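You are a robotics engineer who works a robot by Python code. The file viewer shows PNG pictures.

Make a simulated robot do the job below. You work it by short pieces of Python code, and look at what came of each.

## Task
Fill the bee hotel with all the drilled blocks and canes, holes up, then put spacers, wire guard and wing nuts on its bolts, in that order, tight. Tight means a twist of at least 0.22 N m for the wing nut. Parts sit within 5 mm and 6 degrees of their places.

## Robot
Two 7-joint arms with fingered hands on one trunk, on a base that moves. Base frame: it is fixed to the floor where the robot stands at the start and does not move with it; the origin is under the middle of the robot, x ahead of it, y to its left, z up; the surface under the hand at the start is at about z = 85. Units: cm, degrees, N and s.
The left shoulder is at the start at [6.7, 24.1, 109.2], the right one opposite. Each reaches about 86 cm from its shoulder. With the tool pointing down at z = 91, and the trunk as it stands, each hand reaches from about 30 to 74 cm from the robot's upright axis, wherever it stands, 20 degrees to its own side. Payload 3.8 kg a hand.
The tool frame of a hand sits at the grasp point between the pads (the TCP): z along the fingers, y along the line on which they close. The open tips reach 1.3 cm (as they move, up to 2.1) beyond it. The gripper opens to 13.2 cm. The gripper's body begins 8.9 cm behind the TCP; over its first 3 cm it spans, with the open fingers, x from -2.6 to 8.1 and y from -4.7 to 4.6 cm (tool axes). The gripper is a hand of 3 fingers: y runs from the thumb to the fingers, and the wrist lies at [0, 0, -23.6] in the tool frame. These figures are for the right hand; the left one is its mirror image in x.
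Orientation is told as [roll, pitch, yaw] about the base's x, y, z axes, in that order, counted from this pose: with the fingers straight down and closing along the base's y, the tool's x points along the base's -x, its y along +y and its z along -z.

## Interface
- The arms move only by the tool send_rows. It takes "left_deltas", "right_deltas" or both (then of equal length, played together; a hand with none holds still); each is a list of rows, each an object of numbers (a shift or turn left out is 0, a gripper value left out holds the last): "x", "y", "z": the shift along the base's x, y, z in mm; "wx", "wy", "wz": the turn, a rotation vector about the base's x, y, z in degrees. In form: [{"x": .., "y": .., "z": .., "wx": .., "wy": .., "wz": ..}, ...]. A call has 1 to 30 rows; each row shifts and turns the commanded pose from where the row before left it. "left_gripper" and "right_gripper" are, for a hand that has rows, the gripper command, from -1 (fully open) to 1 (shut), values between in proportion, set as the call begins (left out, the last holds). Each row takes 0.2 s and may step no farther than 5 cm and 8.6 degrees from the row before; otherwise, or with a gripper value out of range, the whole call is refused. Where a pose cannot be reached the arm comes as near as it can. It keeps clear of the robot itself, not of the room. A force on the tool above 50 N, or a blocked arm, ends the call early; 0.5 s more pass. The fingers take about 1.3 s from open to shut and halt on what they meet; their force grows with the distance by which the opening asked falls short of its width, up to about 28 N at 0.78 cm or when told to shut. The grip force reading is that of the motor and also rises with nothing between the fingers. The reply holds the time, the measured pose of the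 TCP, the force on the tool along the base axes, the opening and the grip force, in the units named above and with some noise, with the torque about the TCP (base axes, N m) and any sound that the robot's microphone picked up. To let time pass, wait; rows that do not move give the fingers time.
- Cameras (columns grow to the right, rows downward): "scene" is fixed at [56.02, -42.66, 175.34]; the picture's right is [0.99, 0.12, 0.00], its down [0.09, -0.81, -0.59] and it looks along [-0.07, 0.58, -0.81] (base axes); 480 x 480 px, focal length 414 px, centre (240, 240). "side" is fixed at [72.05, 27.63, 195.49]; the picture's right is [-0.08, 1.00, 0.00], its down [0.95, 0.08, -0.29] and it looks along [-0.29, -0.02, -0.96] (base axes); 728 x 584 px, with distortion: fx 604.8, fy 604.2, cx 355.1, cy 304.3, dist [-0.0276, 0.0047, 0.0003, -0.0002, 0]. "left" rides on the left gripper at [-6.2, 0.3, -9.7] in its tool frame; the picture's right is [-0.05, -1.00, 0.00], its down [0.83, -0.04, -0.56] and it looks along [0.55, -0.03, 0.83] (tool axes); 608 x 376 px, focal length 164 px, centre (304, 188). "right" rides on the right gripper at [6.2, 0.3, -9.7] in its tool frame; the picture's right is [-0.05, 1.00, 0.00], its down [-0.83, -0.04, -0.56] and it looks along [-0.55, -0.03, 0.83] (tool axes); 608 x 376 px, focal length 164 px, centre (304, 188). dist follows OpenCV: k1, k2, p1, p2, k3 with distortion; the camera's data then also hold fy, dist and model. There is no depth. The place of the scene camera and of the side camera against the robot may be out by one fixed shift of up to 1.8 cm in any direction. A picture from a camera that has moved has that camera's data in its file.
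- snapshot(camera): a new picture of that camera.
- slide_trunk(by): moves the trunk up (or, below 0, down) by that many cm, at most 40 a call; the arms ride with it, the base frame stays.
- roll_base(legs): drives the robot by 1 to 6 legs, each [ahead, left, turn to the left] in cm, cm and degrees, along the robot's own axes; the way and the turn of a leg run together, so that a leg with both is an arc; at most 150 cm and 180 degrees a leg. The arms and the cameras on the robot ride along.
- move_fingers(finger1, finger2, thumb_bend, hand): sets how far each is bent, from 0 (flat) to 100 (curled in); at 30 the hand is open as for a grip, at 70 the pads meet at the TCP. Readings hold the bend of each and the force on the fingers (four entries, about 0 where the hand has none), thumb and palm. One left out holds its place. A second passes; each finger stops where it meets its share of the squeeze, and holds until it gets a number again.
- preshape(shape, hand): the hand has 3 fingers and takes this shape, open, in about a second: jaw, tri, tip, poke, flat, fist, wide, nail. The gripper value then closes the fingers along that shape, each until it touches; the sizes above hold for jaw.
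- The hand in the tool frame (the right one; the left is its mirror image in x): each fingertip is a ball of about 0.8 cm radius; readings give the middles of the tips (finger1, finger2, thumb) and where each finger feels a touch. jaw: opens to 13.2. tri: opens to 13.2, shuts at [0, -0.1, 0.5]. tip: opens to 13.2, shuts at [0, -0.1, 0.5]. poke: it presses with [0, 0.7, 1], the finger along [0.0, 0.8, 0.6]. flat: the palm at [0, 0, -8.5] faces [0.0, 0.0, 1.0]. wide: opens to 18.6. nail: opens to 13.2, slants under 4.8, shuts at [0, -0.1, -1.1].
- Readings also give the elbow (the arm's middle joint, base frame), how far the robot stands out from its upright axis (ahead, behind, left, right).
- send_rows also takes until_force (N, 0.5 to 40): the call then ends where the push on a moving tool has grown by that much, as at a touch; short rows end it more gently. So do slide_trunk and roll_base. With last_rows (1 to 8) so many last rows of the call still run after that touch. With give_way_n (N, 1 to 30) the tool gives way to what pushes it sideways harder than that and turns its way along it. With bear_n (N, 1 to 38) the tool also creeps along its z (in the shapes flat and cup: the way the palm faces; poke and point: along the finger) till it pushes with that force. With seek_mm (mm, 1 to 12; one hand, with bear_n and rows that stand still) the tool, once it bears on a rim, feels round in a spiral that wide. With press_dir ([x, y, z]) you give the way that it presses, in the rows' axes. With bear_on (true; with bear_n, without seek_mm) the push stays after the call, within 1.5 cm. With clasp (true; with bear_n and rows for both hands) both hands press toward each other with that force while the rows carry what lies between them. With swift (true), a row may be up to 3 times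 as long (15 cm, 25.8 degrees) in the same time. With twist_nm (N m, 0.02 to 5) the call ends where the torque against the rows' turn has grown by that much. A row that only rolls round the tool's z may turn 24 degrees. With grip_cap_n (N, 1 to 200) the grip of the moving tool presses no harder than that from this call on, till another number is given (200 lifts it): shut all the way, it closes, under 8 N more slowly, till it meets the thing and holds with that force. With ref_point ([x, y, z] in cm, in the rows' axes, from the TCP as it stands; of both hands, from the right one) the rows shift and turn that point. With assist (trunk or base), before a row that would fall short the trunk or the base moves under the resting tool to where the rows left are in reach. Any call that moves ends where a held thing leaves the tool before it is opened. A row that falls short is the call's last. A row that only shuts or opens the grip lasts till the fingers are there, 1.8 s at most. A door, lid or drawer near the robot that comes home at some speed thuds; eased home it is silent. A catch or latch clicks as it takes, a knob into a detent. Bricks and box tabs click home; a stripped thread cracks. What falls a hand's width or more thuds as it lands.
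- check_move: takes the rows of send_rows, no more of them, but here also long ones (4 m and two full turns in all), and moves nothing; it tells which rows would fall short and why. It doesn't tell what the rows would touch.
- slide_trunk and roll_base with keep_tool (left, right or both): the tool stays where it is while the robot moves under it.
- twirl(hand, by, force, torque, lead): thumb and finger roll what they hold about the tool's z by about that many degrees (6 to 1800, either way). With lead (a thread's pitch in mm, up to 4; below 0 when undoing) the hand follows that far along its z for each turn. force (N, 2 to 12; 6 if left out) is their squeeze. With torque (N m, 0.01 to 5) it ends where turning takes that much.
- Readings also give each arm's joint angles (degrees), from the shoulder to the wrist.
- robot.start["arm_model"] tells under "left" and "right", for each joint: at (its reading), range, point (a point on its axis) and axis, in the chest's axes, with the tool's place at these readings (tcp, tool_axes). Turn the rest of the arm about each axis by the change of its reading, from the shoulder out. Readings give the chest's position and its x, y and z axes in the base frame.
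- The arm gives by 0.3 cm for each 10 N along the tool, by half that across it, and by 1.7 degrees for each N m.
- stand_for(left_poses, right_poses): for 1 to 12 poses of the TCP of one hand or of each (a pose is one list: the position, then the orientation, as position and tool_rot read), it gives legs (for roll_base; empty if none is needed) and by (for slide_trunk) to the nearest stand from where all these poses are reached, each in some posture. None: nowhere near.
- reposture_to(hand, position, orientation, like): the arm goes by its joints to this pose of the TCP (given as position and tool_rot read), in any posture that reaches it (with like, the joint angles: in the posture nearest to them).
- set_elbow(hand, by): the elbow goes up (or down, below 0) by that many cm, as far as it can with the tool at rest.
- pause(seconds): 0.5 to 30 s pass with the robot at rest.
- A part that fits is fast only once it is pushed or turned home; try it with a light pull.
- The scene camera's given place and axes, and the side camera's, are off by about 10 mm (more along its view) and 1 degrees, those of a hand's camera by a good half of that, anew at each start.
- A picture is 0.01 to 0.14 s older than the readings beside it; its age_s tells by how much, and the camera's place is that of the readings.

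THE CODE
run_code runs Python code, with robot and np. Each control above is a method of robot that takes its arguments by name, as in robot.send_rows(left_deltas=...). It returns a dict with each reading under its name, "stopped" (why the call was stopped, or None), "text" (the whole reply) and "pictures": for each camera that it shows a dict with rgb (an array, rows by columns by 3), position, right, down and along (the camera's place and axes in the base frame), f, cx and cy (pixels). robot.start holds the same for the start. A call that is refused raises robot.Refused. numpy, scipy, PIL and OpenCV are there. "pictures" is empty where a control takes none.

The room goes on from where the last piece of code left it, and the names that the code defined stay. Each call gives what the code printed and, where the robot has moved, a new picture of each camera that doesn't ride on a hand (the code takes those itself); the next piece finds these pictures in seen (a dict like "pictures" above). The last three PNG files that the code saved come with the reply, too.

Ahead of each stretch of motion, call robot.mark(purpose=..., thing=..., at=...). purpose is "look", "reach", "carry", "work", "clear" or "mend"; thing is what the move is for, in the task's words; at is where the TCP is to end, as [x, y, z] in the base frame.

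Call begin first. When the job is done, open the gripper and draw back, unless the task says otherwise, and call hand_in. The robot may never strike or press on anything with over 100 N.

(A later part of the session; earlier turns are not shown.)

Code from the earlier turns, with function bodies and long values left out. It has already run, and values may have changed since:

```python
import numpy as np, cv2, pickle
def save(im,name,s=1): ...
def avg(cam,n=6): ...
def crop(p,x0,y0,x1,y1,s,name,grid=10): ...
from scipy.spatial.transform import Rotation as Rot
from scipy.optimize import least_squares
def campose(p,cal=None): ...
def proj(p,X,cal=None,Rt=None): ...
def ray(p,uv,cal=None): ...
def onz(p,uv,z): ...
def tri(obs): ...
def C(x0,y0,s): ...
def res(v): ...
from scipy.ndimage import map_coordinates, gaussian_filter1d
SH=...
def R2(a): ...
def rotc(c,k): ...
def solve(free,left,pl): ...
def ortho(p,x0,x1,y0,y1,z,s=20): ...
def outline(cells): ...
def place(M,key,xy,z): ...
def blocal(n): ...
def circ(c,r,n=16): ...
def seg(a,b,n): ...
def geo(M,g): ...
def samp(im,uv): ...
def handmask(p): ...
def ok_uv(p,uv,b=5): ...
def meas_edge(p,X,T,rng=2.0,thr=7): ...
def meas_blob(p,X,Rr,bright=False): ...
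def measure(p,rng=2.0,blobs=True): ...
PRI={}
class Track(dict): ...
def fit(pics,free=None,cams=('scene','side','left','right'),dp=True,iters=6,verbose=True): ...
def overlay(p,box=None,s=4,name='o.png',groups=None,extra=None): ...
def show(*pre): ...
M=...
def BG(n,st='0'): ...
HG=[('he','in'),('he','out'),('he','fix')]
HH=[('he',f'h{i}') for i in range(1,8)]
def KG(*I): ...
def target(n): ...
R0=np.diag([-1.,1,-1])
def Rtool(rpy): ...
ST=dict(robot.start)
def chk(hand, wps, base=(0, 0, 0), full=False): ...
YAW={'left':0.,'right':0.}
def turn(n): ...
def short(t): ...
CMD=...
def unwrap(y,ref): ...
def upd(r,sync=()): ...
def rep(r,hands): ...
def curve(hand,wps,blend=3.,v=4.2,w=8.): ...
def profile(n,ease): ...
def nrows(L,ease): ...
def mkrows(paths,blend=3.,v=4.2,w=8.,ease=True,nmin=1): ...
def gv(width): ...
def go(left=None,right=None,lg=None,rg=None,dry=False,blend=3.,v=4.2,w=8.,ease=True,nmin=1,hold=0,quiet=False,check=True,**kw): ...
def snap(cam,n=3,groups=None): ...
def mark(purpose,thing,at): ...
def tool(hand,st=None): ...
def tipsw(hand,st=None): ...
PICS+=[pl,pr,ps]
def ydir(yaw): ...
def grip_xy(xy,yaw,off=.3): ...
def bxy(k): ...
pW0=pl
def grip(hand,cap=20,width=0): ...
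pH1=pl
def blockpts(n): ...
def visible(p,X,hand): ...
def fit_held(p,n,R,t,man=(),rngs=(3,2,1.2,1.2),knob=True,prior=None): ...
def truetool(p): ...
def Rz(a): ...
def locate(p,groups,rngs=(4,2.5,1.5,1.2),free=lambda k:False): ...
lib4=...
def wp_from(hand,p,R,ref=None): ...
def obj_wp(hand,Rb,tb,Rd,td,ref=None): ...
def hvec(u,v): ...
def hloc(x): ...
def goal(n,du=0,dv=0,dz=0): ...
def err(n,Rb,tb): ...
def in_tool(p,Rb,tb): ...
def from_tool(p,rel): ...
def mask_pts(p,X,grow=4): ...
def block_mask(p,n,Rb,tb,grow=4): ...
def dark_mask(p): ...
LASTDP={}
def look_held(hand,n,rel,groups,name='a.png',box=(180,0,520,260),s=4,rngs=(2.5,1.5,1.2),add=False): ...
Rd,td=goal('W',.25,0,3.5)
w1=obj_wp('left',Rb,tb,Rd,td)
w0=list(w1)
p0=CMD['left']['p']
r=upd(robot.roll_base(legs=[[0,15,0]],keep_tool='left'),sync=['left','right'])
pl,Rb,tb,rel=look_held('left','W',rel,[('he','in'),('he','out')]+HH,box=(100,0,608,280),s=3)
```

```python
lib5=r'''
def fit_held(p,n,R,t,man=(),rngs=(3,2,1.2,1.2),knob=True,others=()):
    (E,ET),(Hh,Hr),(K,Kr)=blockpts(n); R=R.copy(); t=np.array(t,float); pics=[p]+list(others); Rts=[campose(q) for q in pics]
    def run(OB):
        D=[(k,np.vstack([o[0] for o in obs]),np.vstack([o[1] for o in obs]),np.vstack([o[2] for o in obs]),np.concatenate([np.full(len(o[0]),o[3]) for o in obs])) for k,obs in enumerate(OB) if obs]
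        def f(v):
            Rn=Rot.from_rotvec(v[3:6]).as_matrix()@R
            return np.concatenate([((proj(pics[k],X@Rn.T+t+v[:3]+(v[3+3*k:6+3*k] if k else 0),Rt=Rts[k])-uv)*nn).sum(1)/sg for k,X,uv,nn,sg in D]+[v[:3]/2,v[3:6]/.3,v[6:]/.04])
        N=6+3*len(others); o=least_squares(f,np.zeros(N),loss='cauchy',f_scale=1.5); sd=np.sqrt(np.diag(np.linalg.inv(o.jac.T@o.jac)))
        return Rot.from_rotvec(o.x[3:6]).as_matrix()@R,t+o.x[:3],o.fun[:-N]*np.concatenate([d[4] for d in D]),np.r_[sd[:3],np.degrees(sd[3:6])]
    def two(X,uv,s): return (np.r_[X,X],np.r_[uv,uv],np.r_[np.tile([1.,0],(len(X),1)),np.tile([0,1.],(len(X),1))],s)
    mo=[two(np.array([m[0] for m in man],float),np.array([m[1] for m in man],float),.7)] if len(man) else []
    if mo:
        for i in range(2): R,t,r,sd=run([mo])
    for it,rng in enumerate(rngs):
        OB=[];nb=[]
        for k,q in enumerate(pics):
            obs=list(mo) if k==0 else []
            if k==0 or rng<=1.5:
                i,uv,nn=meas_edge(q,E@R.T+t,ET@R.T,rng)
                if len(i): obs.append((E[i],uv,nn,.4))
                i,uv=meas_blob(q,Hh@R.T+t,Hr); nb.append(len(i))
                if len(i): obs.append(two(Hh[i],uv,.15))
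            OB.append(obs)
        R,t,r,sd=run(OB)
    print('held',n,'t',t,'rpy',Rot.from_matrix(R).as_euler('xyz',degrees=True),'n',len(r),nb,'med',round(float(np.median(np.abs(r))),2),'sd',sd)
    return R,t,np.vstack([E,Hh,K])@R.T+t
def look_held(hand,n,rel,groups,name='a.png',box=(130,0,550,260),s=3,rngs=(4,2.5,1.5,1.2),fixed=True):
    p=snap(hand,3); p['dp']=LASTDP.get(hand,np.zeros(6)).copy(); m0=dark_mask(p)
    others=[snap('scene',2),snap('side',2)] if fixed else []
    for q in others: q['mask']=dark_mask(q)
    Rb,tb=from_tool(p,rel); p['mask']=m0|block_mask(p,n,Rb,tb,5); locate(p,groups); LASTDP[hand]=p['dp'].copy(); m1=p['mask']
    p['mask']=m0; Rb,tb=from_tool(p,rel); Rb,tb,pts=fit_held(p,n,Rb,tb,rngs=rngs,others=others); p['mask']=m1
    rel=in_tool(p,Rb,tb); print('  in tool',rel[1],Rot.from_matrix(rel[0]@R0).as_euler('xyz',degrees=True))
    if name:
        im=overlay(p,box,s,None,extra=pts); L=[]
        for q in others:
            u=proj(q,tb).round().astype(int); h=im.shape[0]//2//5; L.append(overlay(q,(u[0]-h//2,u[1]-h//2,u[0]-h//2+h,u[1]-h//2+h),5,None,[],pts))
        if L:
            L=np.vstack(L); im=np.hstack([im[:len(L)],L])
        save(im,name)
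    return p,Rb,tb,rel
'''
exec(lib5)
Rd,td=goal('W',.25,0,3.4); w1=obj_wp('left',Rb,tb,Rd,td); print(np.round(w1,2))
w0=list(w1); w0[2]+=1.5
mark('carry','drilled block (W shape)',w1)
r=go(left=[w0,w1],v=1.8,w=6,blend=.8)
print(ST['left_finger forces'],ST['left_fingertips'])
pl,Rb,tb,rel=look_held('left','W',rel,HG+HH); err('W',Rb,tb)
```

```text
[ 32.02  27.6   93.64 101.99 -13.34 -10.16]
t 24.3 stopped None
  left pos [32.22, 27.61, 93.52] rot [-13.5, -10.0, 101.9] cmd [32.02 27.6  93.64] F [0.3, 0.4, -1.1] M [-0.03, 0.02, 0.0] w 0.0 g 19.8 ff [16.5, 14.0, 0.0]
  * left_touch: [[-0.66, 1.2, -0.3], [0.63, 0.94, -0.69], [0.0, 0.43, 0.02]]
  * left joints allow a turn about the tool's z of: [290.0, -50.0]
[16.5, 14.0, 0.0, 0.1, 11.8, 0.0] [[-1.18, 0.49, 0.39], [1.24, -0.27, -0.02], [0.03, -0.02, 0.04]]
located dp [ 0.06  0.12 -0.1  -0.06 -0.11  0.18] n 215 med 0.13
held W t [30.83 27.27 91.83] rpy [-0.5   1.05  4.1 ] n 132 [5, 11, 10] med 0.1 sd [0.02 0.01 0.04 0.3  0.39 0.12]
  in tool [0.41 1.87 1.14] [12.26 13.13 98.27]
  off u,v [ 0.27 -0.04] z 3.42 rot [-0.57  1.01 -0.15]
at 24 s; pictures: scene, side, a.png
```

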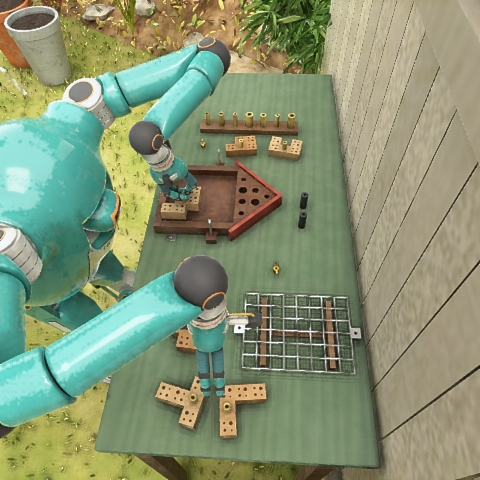

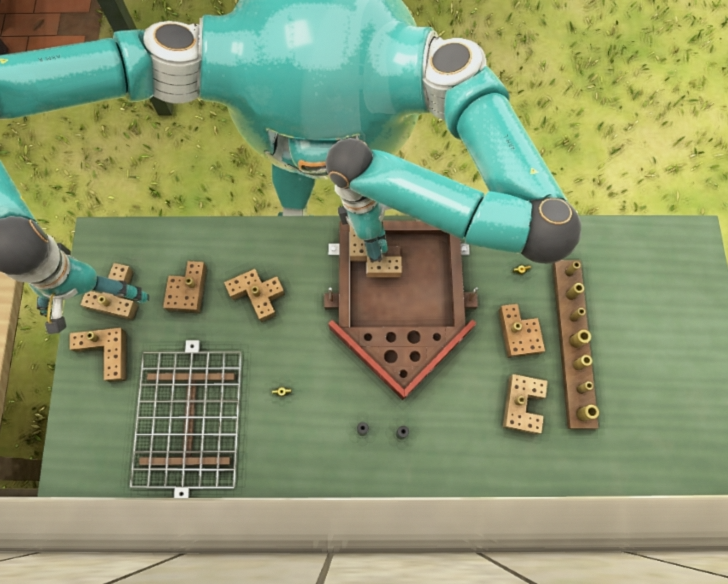

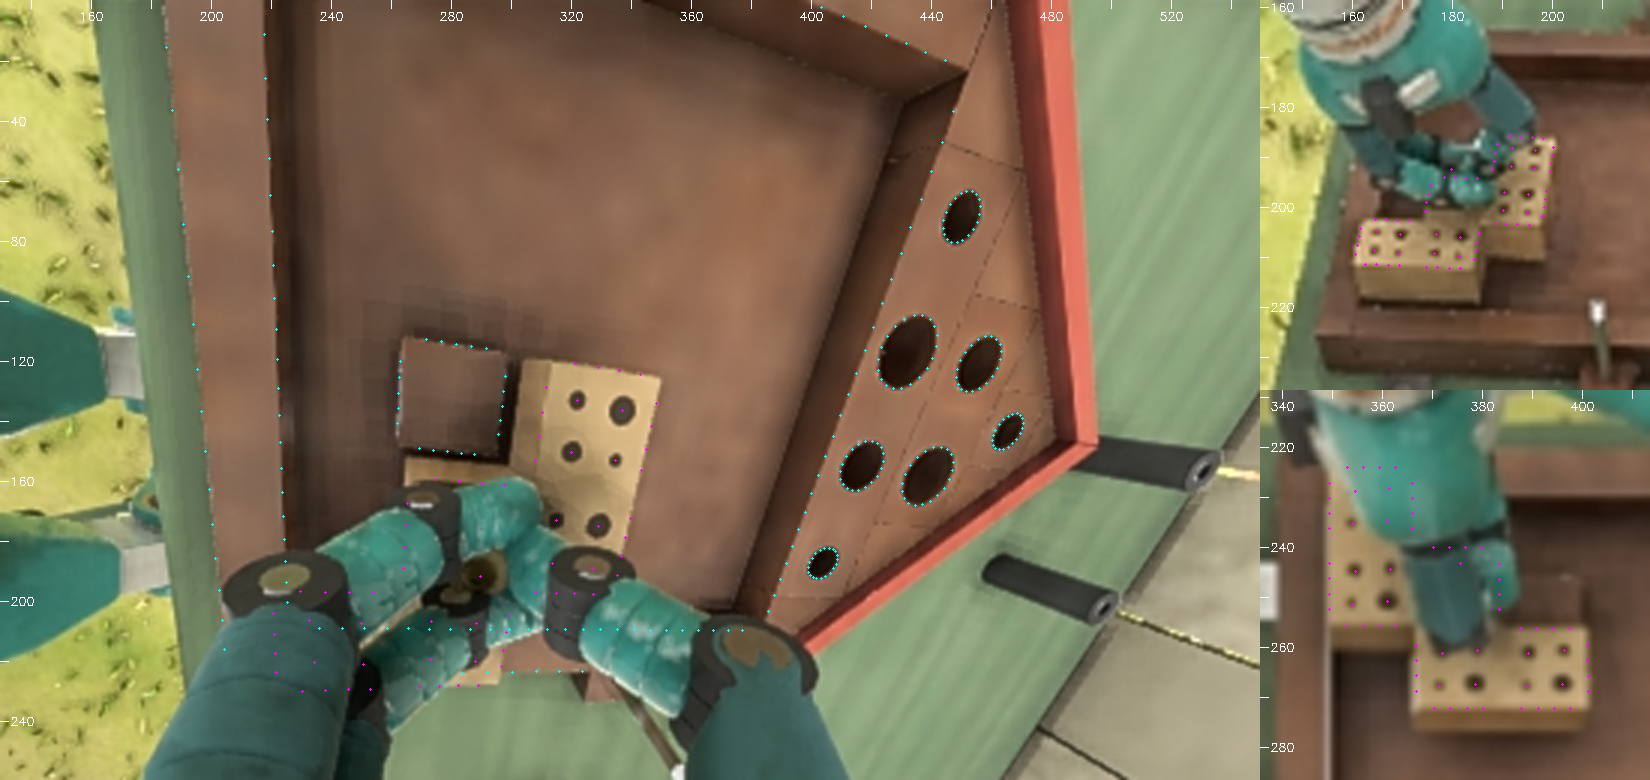

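```python
Rd,td=goal('W',.22,0,3.1); wa=obj_wp('left',Rb,tb,Rd,td); wb=list(wa); wb[2]-=3.4
mark('carry','drilled block (W shape)',wb)
r=go(left=[wa,wb],v=.35,w=1,blend=.1,ease=False,until_force=4)
print(ST['left_finger forces'],ST['left_fingertips'])
pl,Rb,tb,rel=look_held('left','W',rel,HG+HH); err('W',Rb,tb)
```

```text
t 26.9 stopped stopped in row 10 (left hand): the force on the tool changed by as much as was asked; the commanded pose now lies on the row's line, as far along as the tool got
  left pos [32.0, 27.68, 90.71] rot [-14.5, -10.3, 102.5] cmd [32.   27.68 90.71] F [-0.1, 0.0, 1.5] M [0.04, -0.04, -0.03] w 0.0 g 20.3 ff [16.9, 15.0, 0.0]
  * left_touch: [[-0.73, 1.14, -0.18], [0.64, 0.99, -0.68], [0.06, 0.54, 0.03]]
  * left joints allow a turn about the tool's z of: [300.0, -40.0]
  * stopped in row 10 (left hand): the force on the tool changed by as much as was asked; the commanded pose now lies on the row's line, as far along as the tool got
[16.9, 15.0, 0.0, 0.1, 13.0, 0.0] [[-1.14, 0.35, 0.33], [1.18, -0.44, 0.04], [0.03, -0.02, 0.04]]
located dp [ 0.09  0.17  0.02  0.   -0.04  0.03] n 207 med 0.12
held W t [30.74 27.34 88.97] rpy [-0.16 -0.38  4.33] n 133 [6, 11, 10] med 0.12 sd [0.02 0.01 0.04 0.33 0.43 0.14]
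  in tool [0.52 1.81 1.28] [12.41 12.56 98.21]
  off u,v [0.2  0.03] z 0.55 rot [-0.13 -0.39  0.08]
at 27 s; pictures: scene, side, a.png
```

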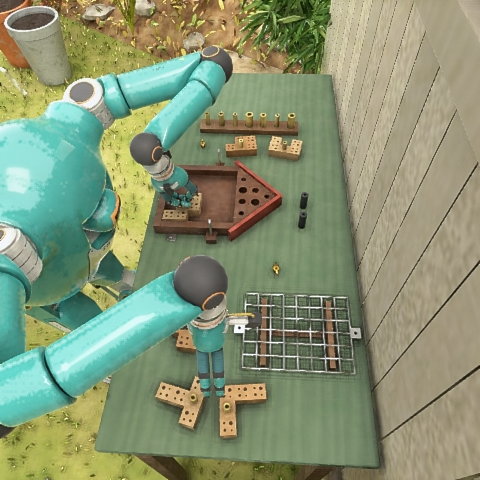

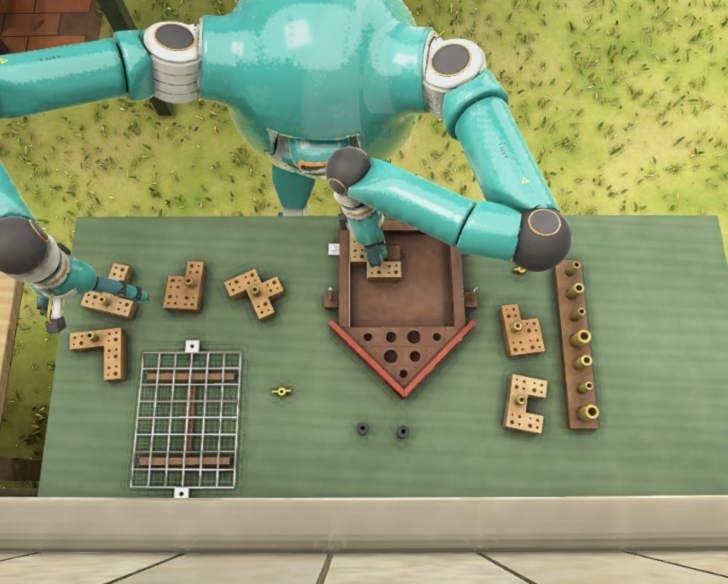

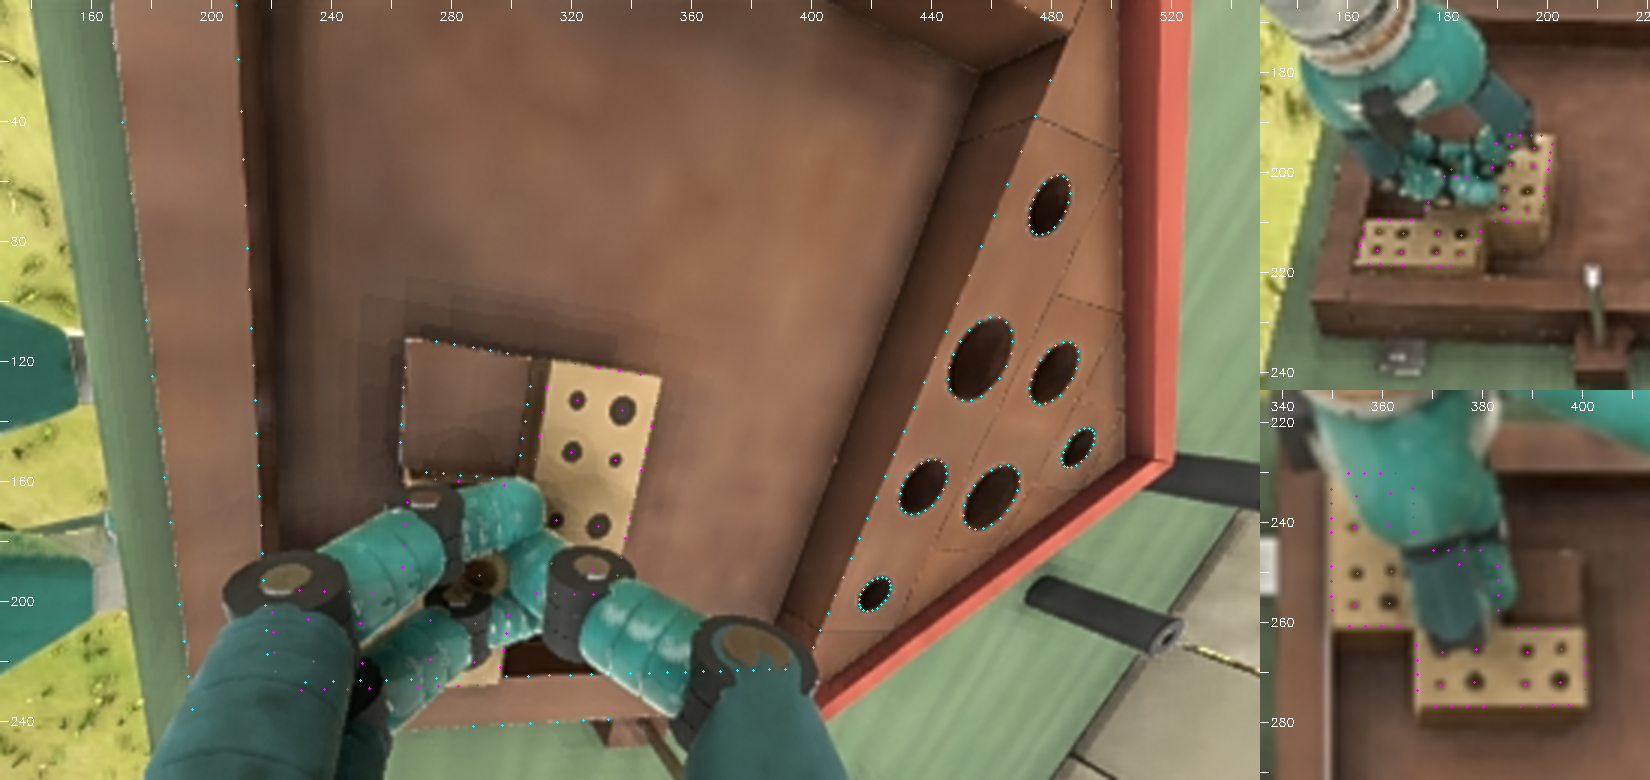

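```python
def zat(p,uv,xy):
    t,d=ray(p,np.array(uv,float)); s=((np.array(xy)-t[:2])@d[:2])/(d[:2]@d[:2]); X=t+s*d; return round(X[2],2),np.round(X[:2]-xy,2)
c=C(130,0,3); cor=place(M,'H',[[M['a'],M['a']]],0)[0,:2]
print('rim',zat(pl,c(1068,35),cor),'floor',zat(pl,c(978,72),cor))
c=C(230,80,5); P=M['p']
cor=place(M,'W_2',[[-.5*P+.05,.5*P-.05]],0)[0,:2]; print('block top',zat(pW0,c(255,375),cor),'bottom',zat(pW0,c(282,313),cor))
cor=place(M,'W_2',[[.5*P+.05,.5*P-.05]],0)[0,:2]; print('block top',zat(pW0,c(459,349),cor),'bottom',zat(pW0,c(447,297),cor))
ex=np.vstack([place(M,'H',seg((M['a'],-9),(M['a'],9),20)[0],z) for z in(86.2,85.6)])
overlay(pl,(330,0,520,220),5,'a.png',[],ex)
```

```text
rim (np.float64(88.36), array([ 0.02, -0.02])) floor (np.float64(86.19), array([-0.04,  0.06]))
block top (np.float64(87.72), array([ 0.  , -0.01])) bottom (np.float64(84.54), array([ 0.07, -0.11]))
block top (np.float64(87.83), array([-0.01,  0.01])) bottom (np.float64(85.21), array([-0.01,  0.  ]))
at 27 s; pictures: a.png
```

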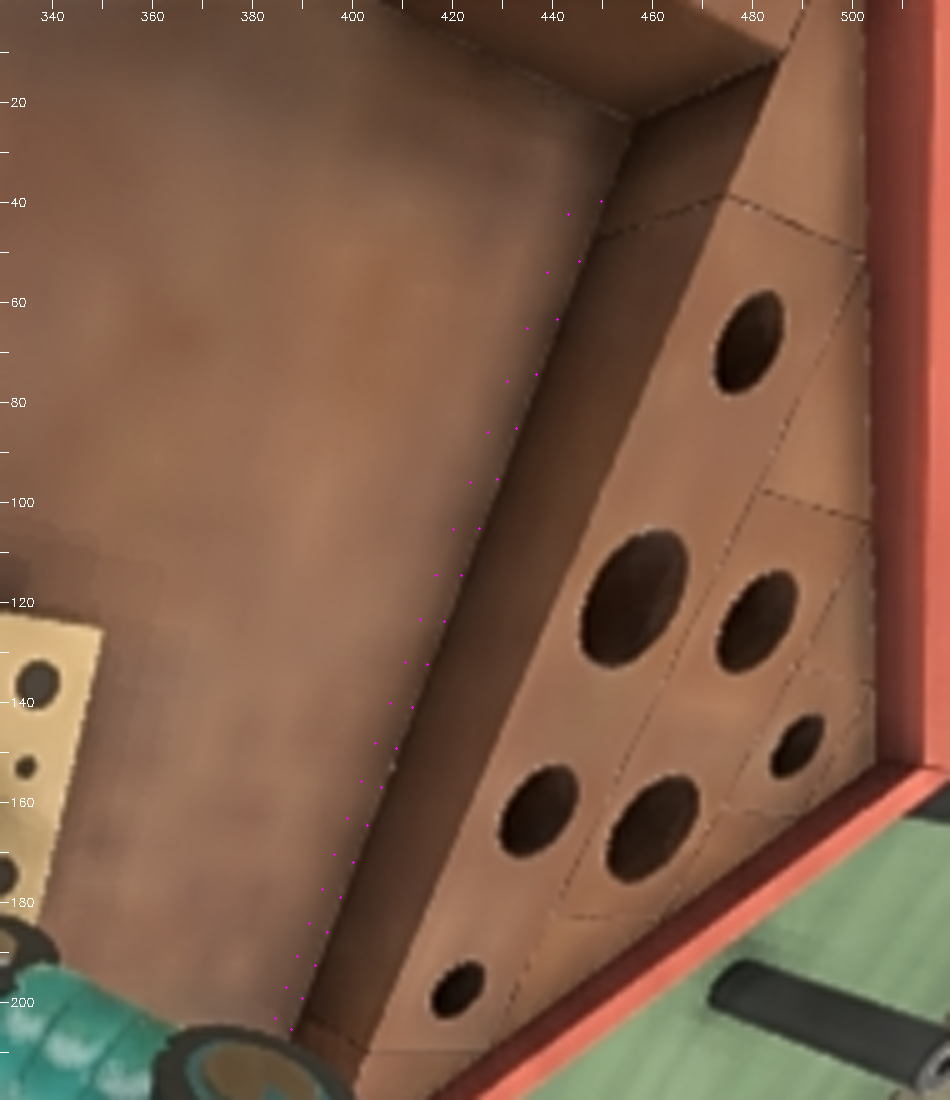

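```python
def raw(hand,ds,g=None,quiet=False,**kw):
    rows=[]
    for d in ds:
        d=np.r_[np.array(d,float),np.zeros(6-len(d))]; rows.append({k:round(float(x),3) for k,x in zip(['x','y','z','wx','wy','wz'],np.r_[d[:3]*10,d[3:]])})
        CMD[hand]=dict(p=CMD[hand]['p']+d[:3],R=Rot.from_rotvec(np.radians(d[3:])).as_matrix()@CMD[hand]['R'])
    a={hand+'_deltas':rows}
    if g is not None: a[hand+'_gripper']=g
    r=robot.send_rows(**a,**kw); upd(r,sync=[hand] if (r['stopped'] or 'bear_n' in kw or 'give_way_n' in kw) else ())
    if not quiet: rep(r,[hand]); print('  tips',ST[hand+'_fingertips'],ST[hand+'_bend'],ST[hand+'_finger forces'])
    return r
mark('clear','drilled block (W shape)',CMD['left']['p']+[0,0,.5])
r=raw('left',[hvec(-.1,0),[0,0,.25],[0,0,.25]],g=gv(4.3))
pl,Rb,tb,rel=look_held('left','W',in_tool(snap('left',1),*goal('W',0,0,.58)),HG+HH); err('W',Rb,tb)
```

```text
t 27.9 stopped None
  left pos [31.87, 27.56, 91.37] rot [-14.6, -10.3, 102.5] cmd [31.9  27.67 91.21] F [1.2, -0.4, 5.6] M [-0.1, 0.06, -0.01] w 4.74 g 0.2 ff [0.0, 5.3, 0.0]
  * left_touch: [-, [1.58, 3.22, 1.41], -]
  * left joints allow a turn about the tool's z of: [300.0, -40.0]
  tips [[-1.23, 3.62, 0.47], [1.22, 3.17, 0.36], [0.0, -2.99, 0.44]] [53.0, 56.0, 58.0] [0.0, 5.3, 0.0, 0.0, 0.1, 0.1]
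located dp [ 0.18  0.13 -0.07 -0.09  0.03  0.18] n 206 med 0.13
held W t [30.52 27.37 89.02] rpy [-0.04 -0.25  3.73] n 156 [11, 14, 6] med 0.14 sd [0.01 0.01 0.02 0.27 0.35 0.09]
  in tool [0.38 2.08 1.78] [12.39 12.55 98.97]
  off u,v [-0.03  0.08] z 0.6 rot [-0.02 -0.25 -0.52]
at 28 s; pictures: scene, side, a.png
```

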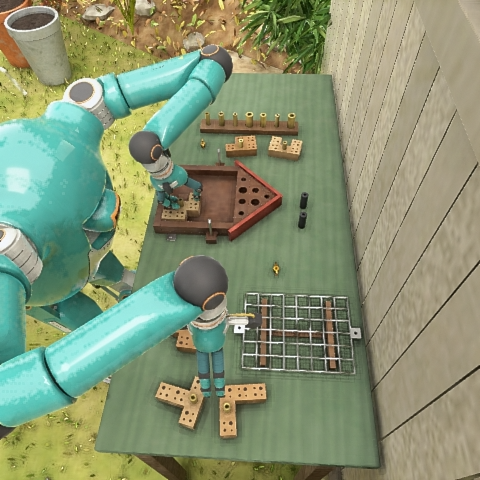

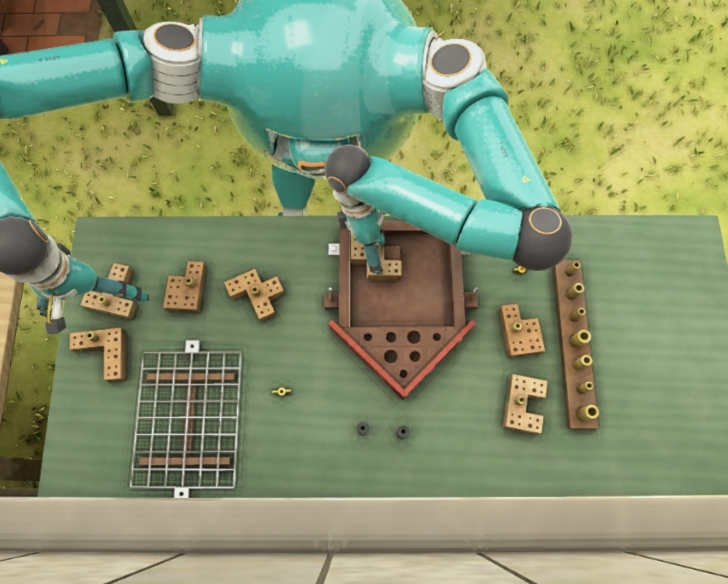

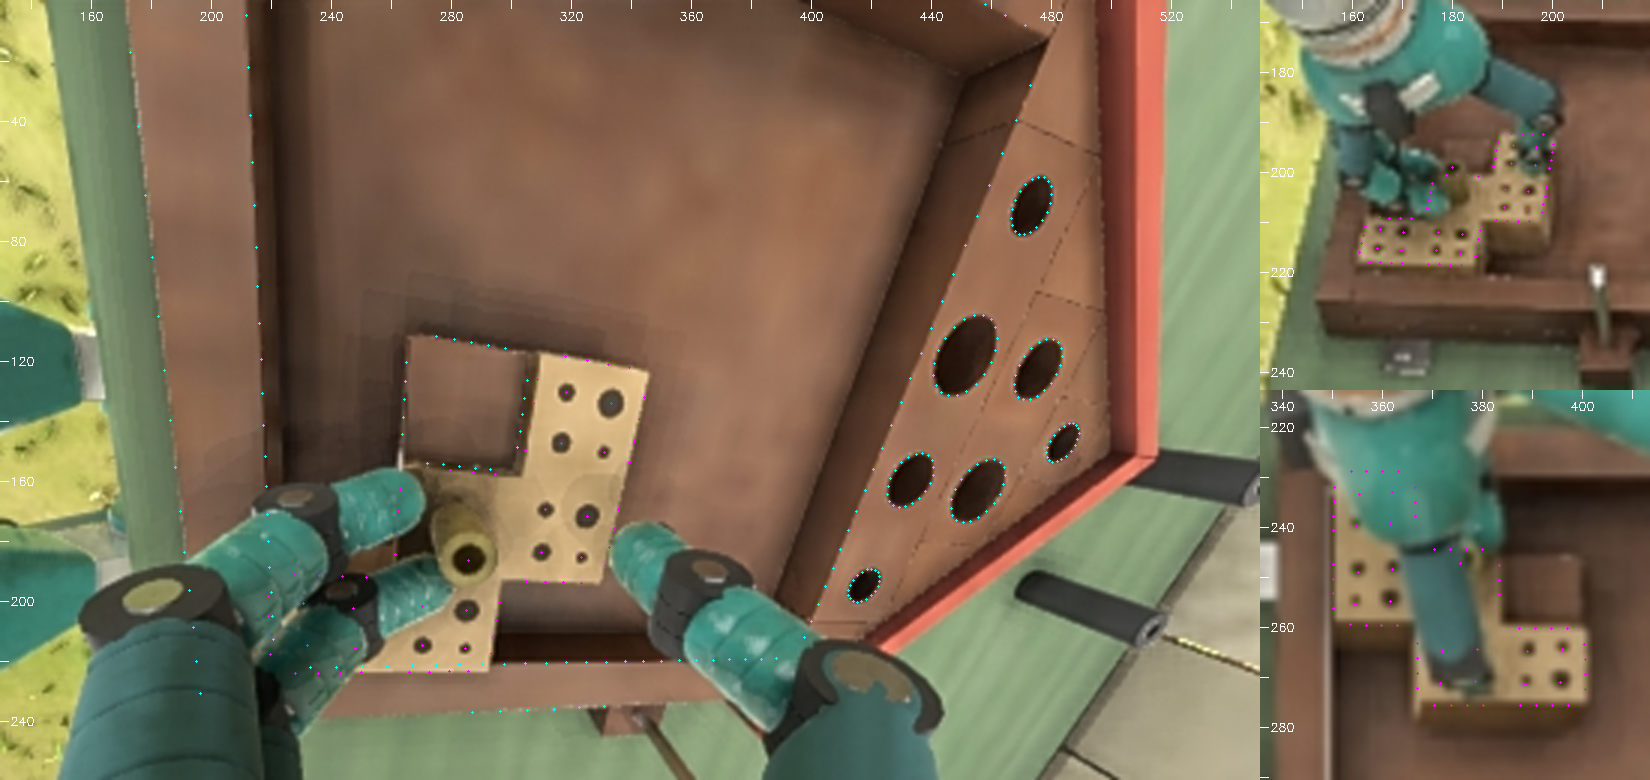

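```python
tt,Rt=truetool(pl); t0,_=tool('left')
print('ball',(t0+Rt@np.array([1.22,3.17,.36])),'touch',t0+Rt@np.array([1.58,3.22,1.41]),'true',tt-t0)
M['dzf']=1.2; M['W_in.x'],M['W_in.y'],M['W_in.t']=tb[0],tb[1],3.73
for yp in[-30,0,30]:
    q,t=target('U'); a=list(bxy('U_0')); print(yp,short(chk('left',[[33,30,100,90],a+[96,yp],a+[89.5,yp],a+[100,yp],[*q,100,yp+turn('U')],[*q,90.5,yp+turn('U')]],full=True)))
yV=-172; gV=grip_xy(bxy('V_0'),yV); gU=grip_xy(bxy('U_0'),-7)
p0=CMD['left']['p']
mark('reach','drilled block (V shape)',[*gV,93])
r=go(left=[[p0[0]+.5,p0[1],96,102,-12,-9],[38,36,101,70],[*gU,99,-7]],right=[[*gV,96.5,yV],[*gV,93,yV]],rg=gv(2.4),blend=2.5)
pr=snap('right',3); pr['mask']=dark_mask(pr); locate(pr,BG('V')+BG('T')+BG('P1')+[('pt','g1')])
pl=snap('left',3); pl['mask']=dark_mask(pl); locate(pl,BG('U')+BG('P2')+HH+KG(2,3,4,5,6,7))
overlay(pr,None,2.5,'a.png',extra=tipsw('right')); overlay(pl,None,2.5,'b.png'); print(ST['right_fingertips'])
```

```text
ball [29.18 25.93 90.03] touch [29.43 25.81 88.95] true [ 0.18  0.13 -0.07]
-30 ok
0 ok
30 ok
t 31.7 stopped None
  left pos [56.7, 54.25, 99.01] rot [-0.1, 0.1, -7.4] cmd [56.7  54.21 99.  ] F [-0.6, 0.5, -0.5] M [0.02, -0.01, 0.0] w 4.23 g 0.1 ff [0.0, 0.1, 0.1]
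  right pos [50.54, -22.76, 92.96] rot [0.2, -0.2, -172.0] cmd [ 50.63 -22.91  93.  ] F [0.0, -0.1, 0.8] M [-0.01, 0.0, 0.01] w 2.32 g 0.2 ff [0.1, 0.1, 0.1]
  * left joints allow a turn about the tool's z of: [90.0, -240.0]
  * right joints allow a turn about the tool's z of: [240.0, -100.0]
located dp [ 0.   -0.04  0.01  0.1   0.16 -0.01] n 170 med 0.08
located dp [-0.04  0.07 -0.03  0.04 -0.09  0.11] n 360 med 0.15
[[1.19, 1.98, 0.47], [-1.16, 1.9, 0.44], [0.02, -2.08, 0.42]]
at 32 s; pictures: scene, side, a.png, b.png
```

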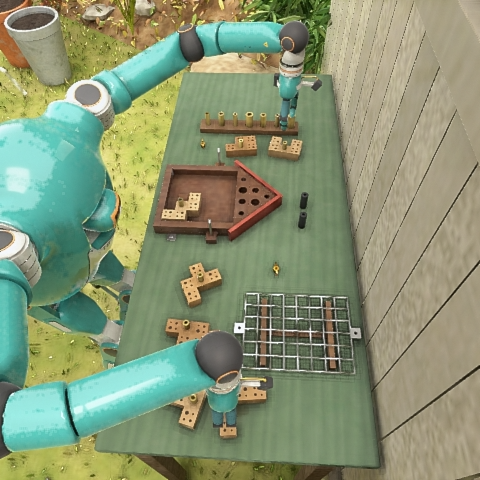

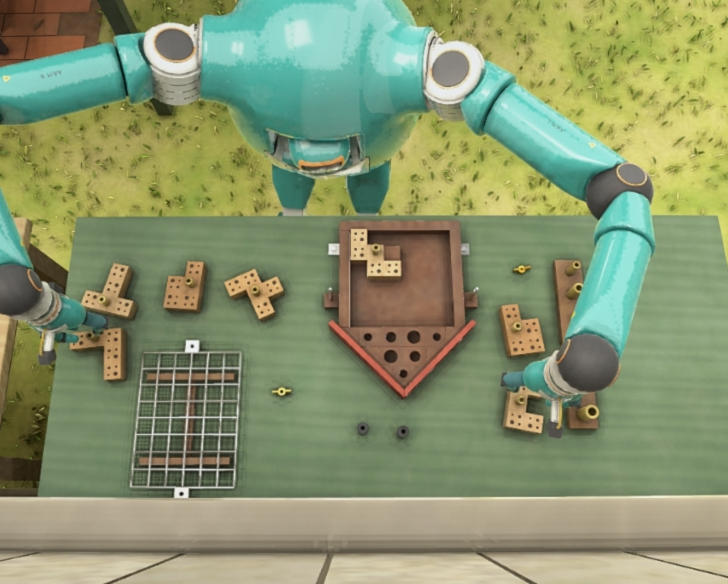

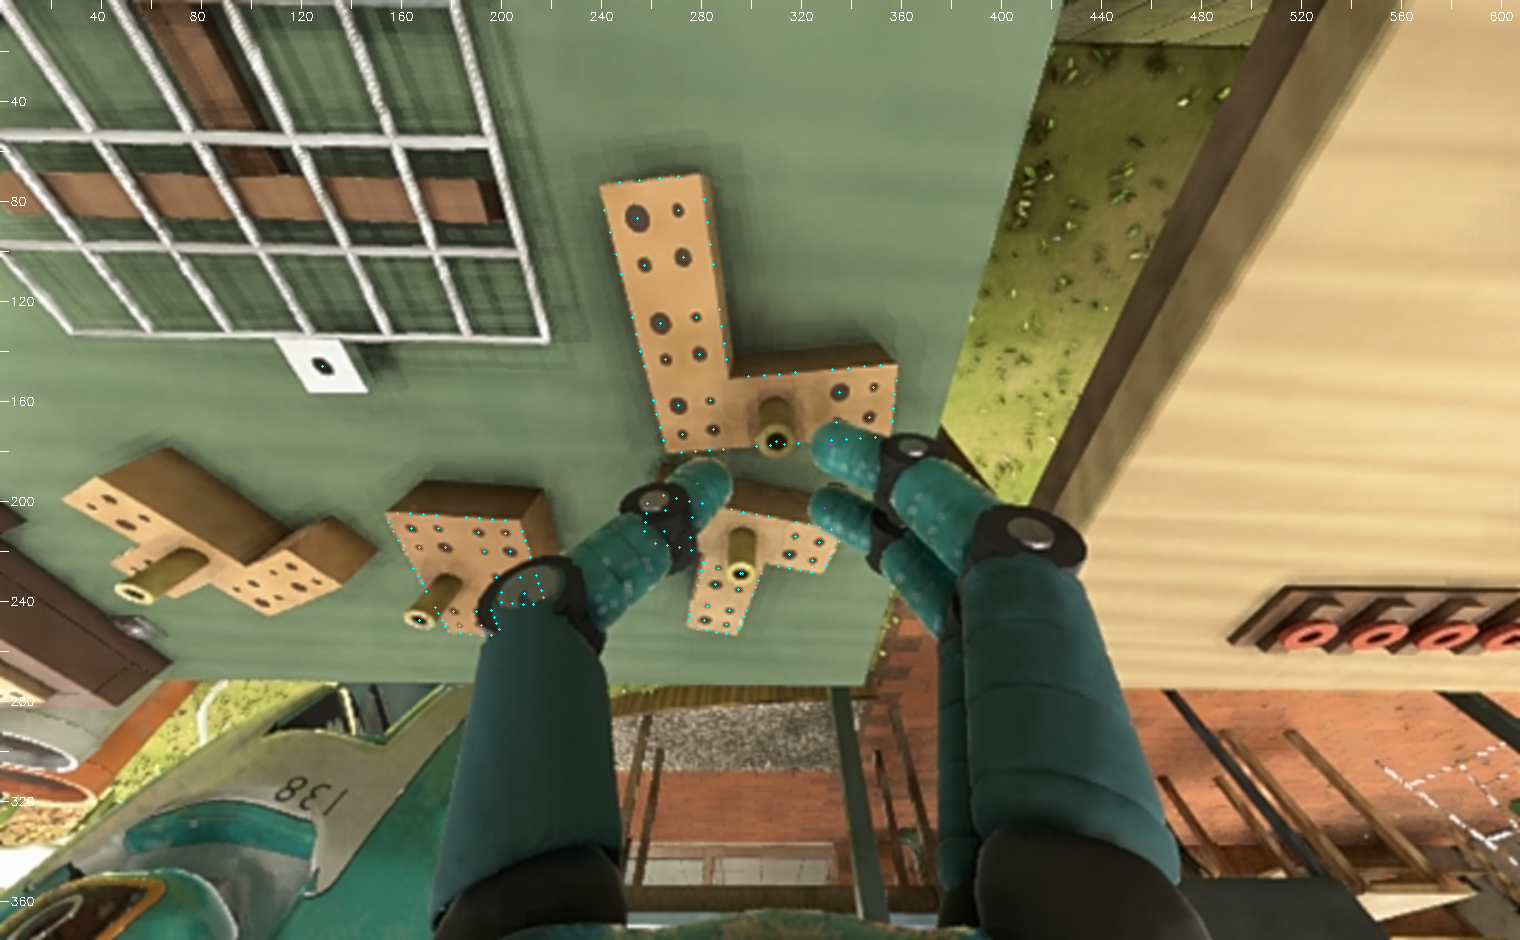

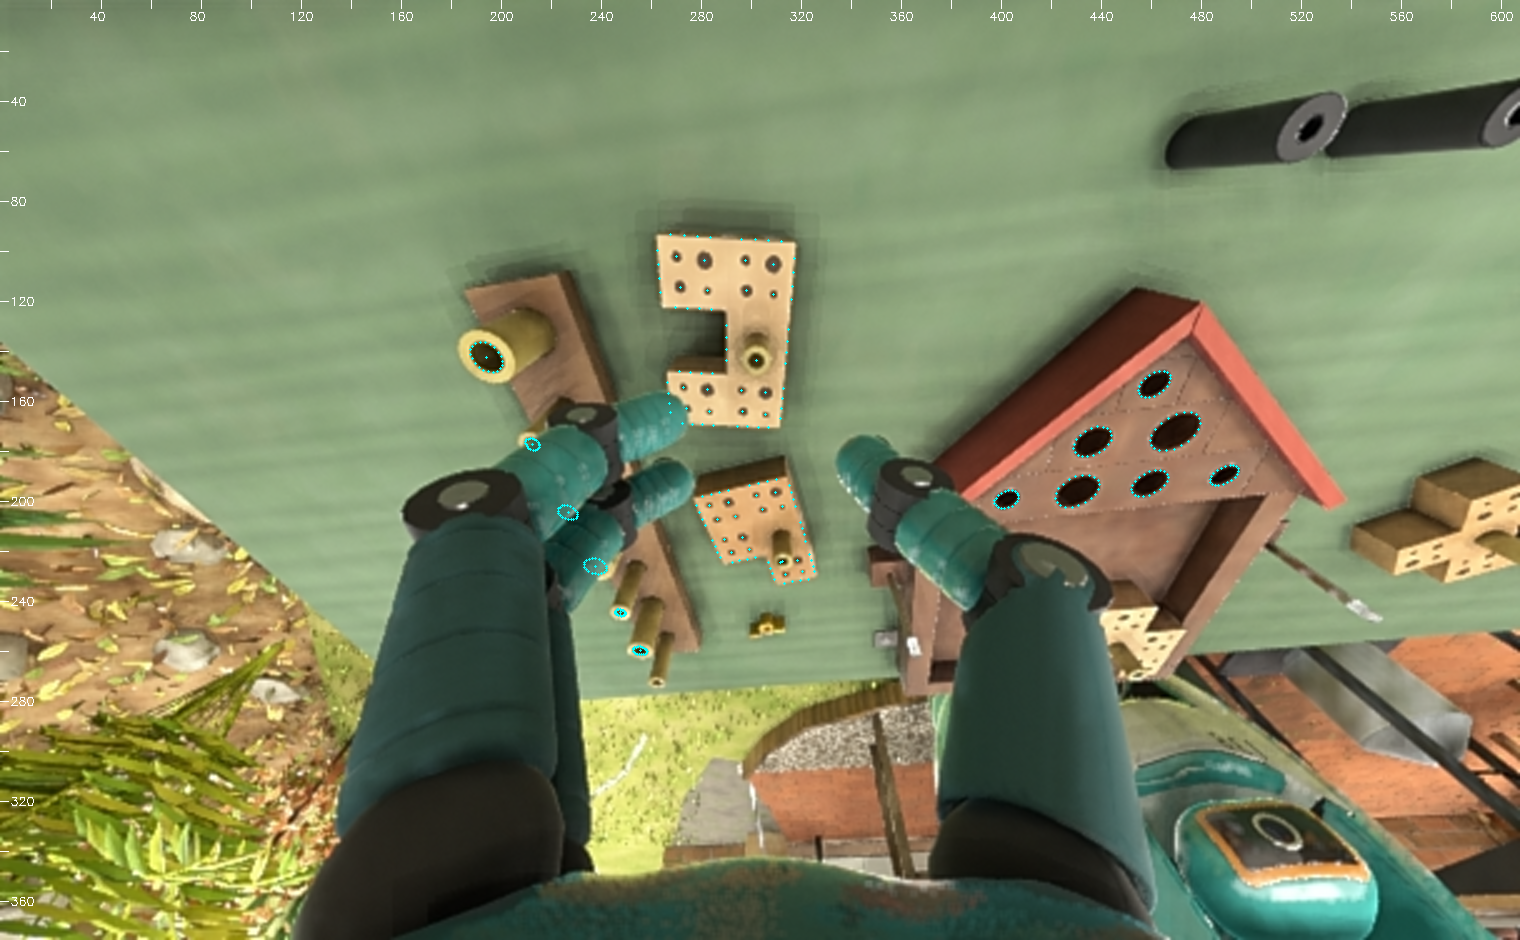

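```python
PICS+=[pl,pr]; PRI['zb']=(87.8,.05)
fit(PICS); show('V_0.','H.'); print(pl['dp'],pr['dp'])
def handle_in_tool(p,xy,z):
    tt,Rt=truetool(p); return Rt.T@(np.r_[xy,z]-tt)
def descend_to(hand,p,xy,z,yaw,off=.28,xo=0.,g=None,v=2.):
    tt,Rt=truetool(p); bias=tt-CMD[hand]['p']
    goalp=np.r_[np.array(xy)-R2(yaw)@np.array([-xo,off]),z]-bias; p0=CMD[hand]['p']
    return go(**{hand:[[goalp[0],goalp[1],p0[2]-.35*(p0[2]-goalp[2]),yaw],[*goalp,yaw]],hand[0]+'g':g},v=v,blend=.5)
ZG=M['zb']+1.7
mark('reach','drilled block (V shape)',[*gV,ZG])
r=descend_to('right',pr,bxy('V_0'),ZG,yV)
pr=snap('right',3); pr['mask']=dark_mask(pr); locate(pr,BG('V')+[('pt','g1')]); print(handle_in_tool(pr,bxy('V_0'),ZG-.5))
overlay(pr,(200,60,420,260),5,'a.png',extra=tipsw('right'))
```

```text
scene [ 1.37  1.02 -0.07 -0.07 -1.36 -0.08] +- [0.11 0.08 0.1  0.03 0.06 0.07]
side [-0.99  0.68 -0.69 -0.15  0.1   0.75] +- [0.1  0.14 0.1  0.07 0.05 0.07]
left [-0.08 -0.04 -0.37  0.2  -0.44 -0.18] +- [0.07 0.07 0.07 0.07 0.07 0.09]
right [-0.32 -0.85 -0.55 -0.13 -0.07 -0.13] +- [0.07 0.08 0.08 0.08 0.08 0.09]
med res [('le', 170, 0.09), ('ri', 316, 0.08), ('si', 34, 0.17), ('le', 61, 0.09), ('le', 60, 0.12), ('le', 167, 0.13), ('le', 360, 0.13), ('ri', 170, 0.08)]
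V_0. {'x': 50.66, 'y': -23.2, 't': 10.32}
H. {'x': 34.98, 'y': 32.42, 't': 4.24}
[-0.02  0.06 -0.03  0.01 -0.06  0.07] [-0.01 -0.03  0.01  0.07  0.11 -0.01]
t 32.6 stopped None
  right pos [50.91, -23.01, 89.45] rot [0.2, -0.3, -172.0] cmd [ 50.74 -23.05  89.52] F [-0.2, 0.9, -0.1] M [-0.03, 0.03, -0.01] w 2.32 g 0.1 ff [0.0, 0.0, 0.1]
  * right joints allow a turn about the tool's z of: [240.0, -100.0]
located dp [ 0.03 -0.02  0.05  0.02 -0.06  0.04] n 61 med 0.12
[-0.3   0.12  0.5 ]
at 33 s; pictures: scene, side, a.png
```

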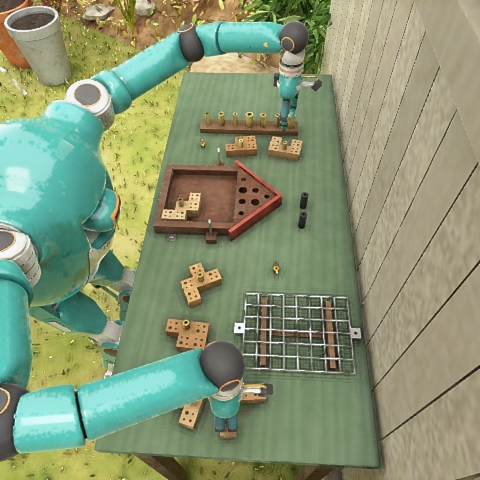

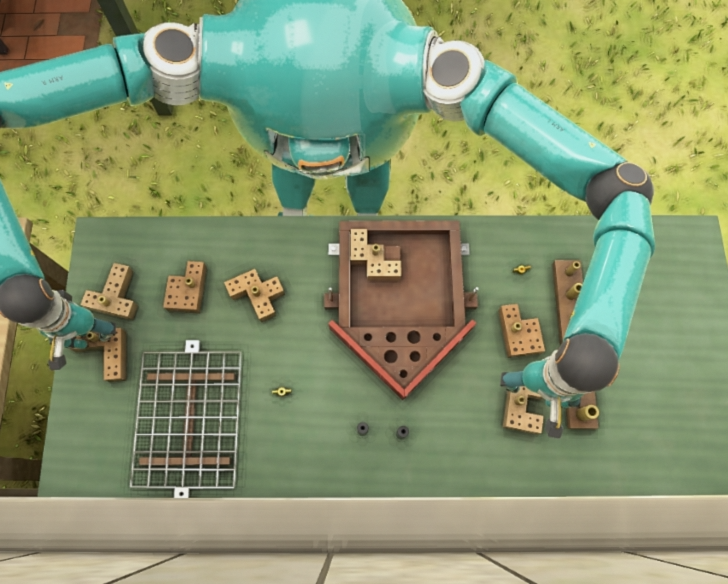

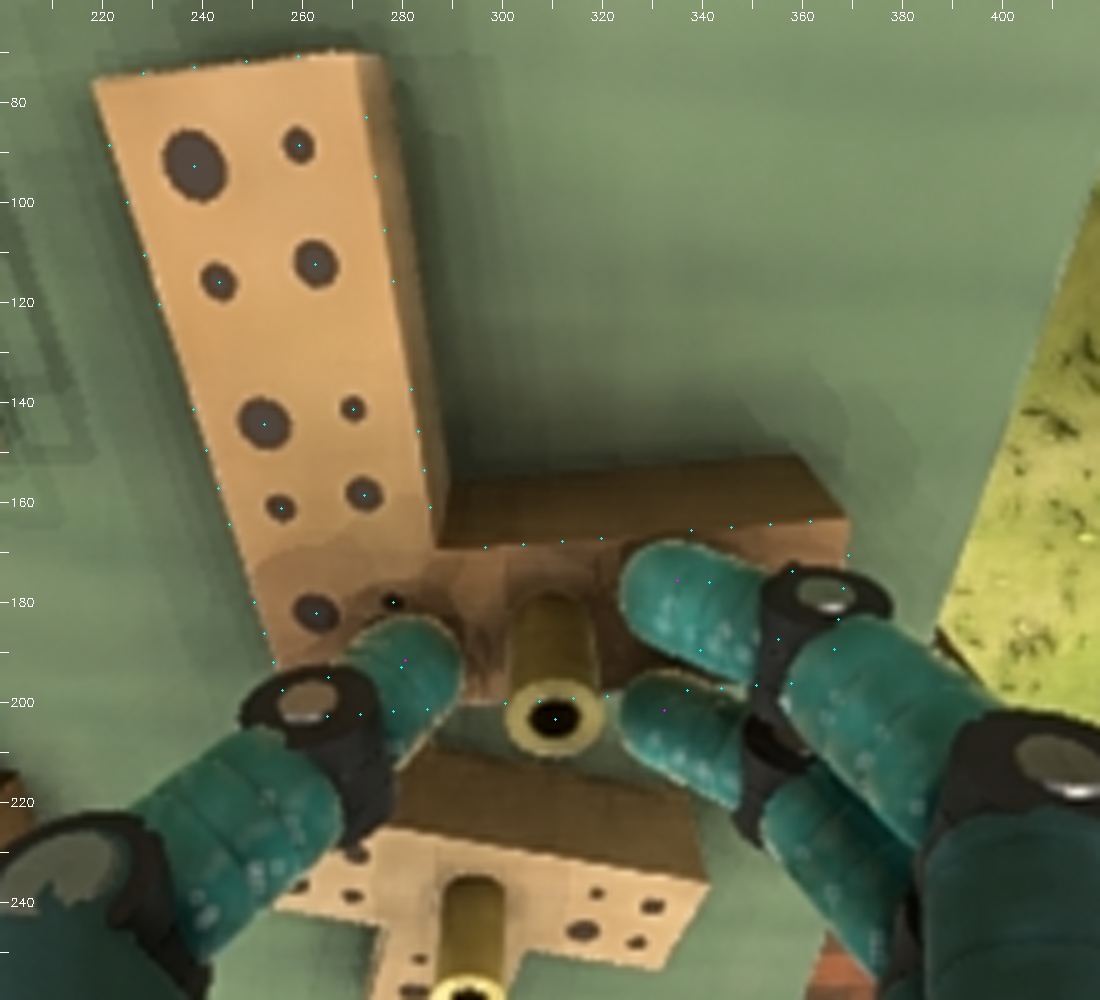

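```python
def tipfit(p,show_=None):
    hand=p['cam']; tt,Rt=truetool(p); R,t=campose(p); out=[]; tips=np.array(p['st'][hand+'_fingertips'],float); tips[:,0]=np.sign(np.round(tips[:,0]))*1.2; tips[:,2]=[.5,.5,.42]
    im=p['rgb']; teal=np.clip((im[...,2]-im[...,0])/(im.sum(2)+30),-1,1).astype(np.float32); allp=[]
    for k in range(3):
        X=tt+Rt@tips[k]; c=proj(p,X); dep=((X-t)@R)[2]; r0=.72*p['f']/dep
        d=proj(p,X+Rt@np.array([0,-np.sign(tips[k,1])*.7,.5]))-c; a0=np.arctan2(d[1],d[0]); P=[]
        for a in a0+np.radians(np.arange(-95,96,10)):
            s=np.arange(r0-5,r0+5,.1); u=c+s[:,None]*[np.cos(a),np.sin(a)]; v=map_coordinates(teal,[u[:,1],u[:,0]],order=1); g=-gaussian_filter1d(v,6,order=1,mode='nearest'); j=np.argmax(g)
            if g[j]>.002 and 0<j<len(s)-1: P.append(u[j])
        P=np.array(P)
        if len(P)<8: out.append([np.nan]*3); continue
        o=least_squares(lambda v:np.linalg.norm(P-v[:2],axis=1)-v[2],np.r_[c,r0],loss='cauchy',f_scale=.4); out.append(np.r_[o.x[:2]-c,o.x[2]]*dep/p['f']); allp.append(P)
    return np.array(out)
for p in [q for q in PICS if q['cam']=='right' and 'st' in q]+[pr]+[q for q in PICS if q['cam']=='left' and 'st' in q and q is not pH1]:
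    print(p['cam'],tipfit(p).round(2).tolist())
```

```text
right [[0.06, 0.15, 0.79], [-0.07, 0.12, 0.74], [-0.19, 0.17, 0.83]]
right [[0.19, 0.06, 0.74], [0.04, -0.0, 0.61], [0.23, 0.1, 0.79]]
right [[-0.11, 0.21, 0.78], [0.02, 0.06, 0.73], [0.07, 0.07, 0.79]]
left [[0.25, 0.19, 0.71], [0.24, 0.1, 0.67], [0.2, 0.1, 0.83]]
left [[-0.14, 0.12, 0.95], [0.01, 0.17, 0.68], [0.05, 0.17, 0.85]]
left [[0.1, 0.19, 0.77], [-0.02, 0.0, 0.77], [0.08, 0.01, 0.85]]
left [[0.11, 0.2, 0.77], [0.28, 0.15, 0.74], [0.2, 0.14, 0.8]]
at 33 s; pictures: none, as the robot has not moved
```

```python
def centre(hand,p,xy,z,off=.28,xo=0.,dz=0.):
    h=handle_in_tool(p,xy,z); tt,Rt=truetool(p); d=Rt@np.array([h[0]-xo,h[1]-off,0]); d[2]=dz
    return raw(hand,[d],quiet=True)
def fingers(hand,a,b,c):
    r=upd(robot.move_fingers(finger1=a,finger2=b,thumb_bend=c,hand=hand)); rep(r,[hand]); print('  tips',ST[hand+'_fingertips'],ST[hand+'_bend'],ST[hand+'_finger forces']); return r
PICS.append(pr)
r=centre('right',pr,bxy('V_0'),ZG-.5); rep(r,['right'])
pr=snap('right',3); pr['mask']=dark_mask(pr); locate(pr,BG('V')+[('pt','g1')]); h=handle_in_tool(pr,bxy('V_0'),ZG-.5); print(h)
if abs(h[0])<.09:
    r=fingers('right',70,70,70)
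    p2=snap('right',3); save(np.hstack([overlay(pr,(230,120,380,240),5,None),overlay(p2,(230,120,380,240),5,None,BG('V'))]),'a.png')
```

```text
t 33.0 stopped None
  right pos [50.53, -22.95, 89.54] rot [0.2, -0.2, -172.0] cmd [ 50.42 -22.94  89.52] F [0.0, -0.1, -0.3] M [-0.01, 0.0, 0.03] w 2.32 g 0.0 ff [0.0, 0.1, 0.1]
  * right joints allow a turn about the tool's z of: [240.0, -100.0]
located dp [ 0.03 -0.    0.03  0.01 -0.03 -0.05] n 65 med 0.13
[0.07 0.26 0.56]
t 34.3 stopped None
  right pos [50.55, -22.95, 89.52] rot [0.2, -0.3, -172.0] cmd [ 50.42 -22.94  89.52] F [0.5, 0.6, 0.3] M [0.01, 0.0, -0.04] w 0.5 g 12.2 ff [9.0, 5.2, 0.1]
  * left_mean force: [-0.12, -0.04, -0.07]
  * right_mean force: [0.11, -0.05, -0.04]
  * right_touch: [[0.62, 0.56, 0.46], [-0.65, 0.65, 0.49], [0.03, -0.28, 0.38]]
  tips [[1.19, 0.66, 0.48], [-1.13, 0.96, 0.59], [0.07, -0.98, 0.45]] [71.0, 69.0, 70.0] [9.0, 5.2, 0.1, 0.0, 9.7, 0.0]
at 34 s; pictures: scene, side, a.png
```

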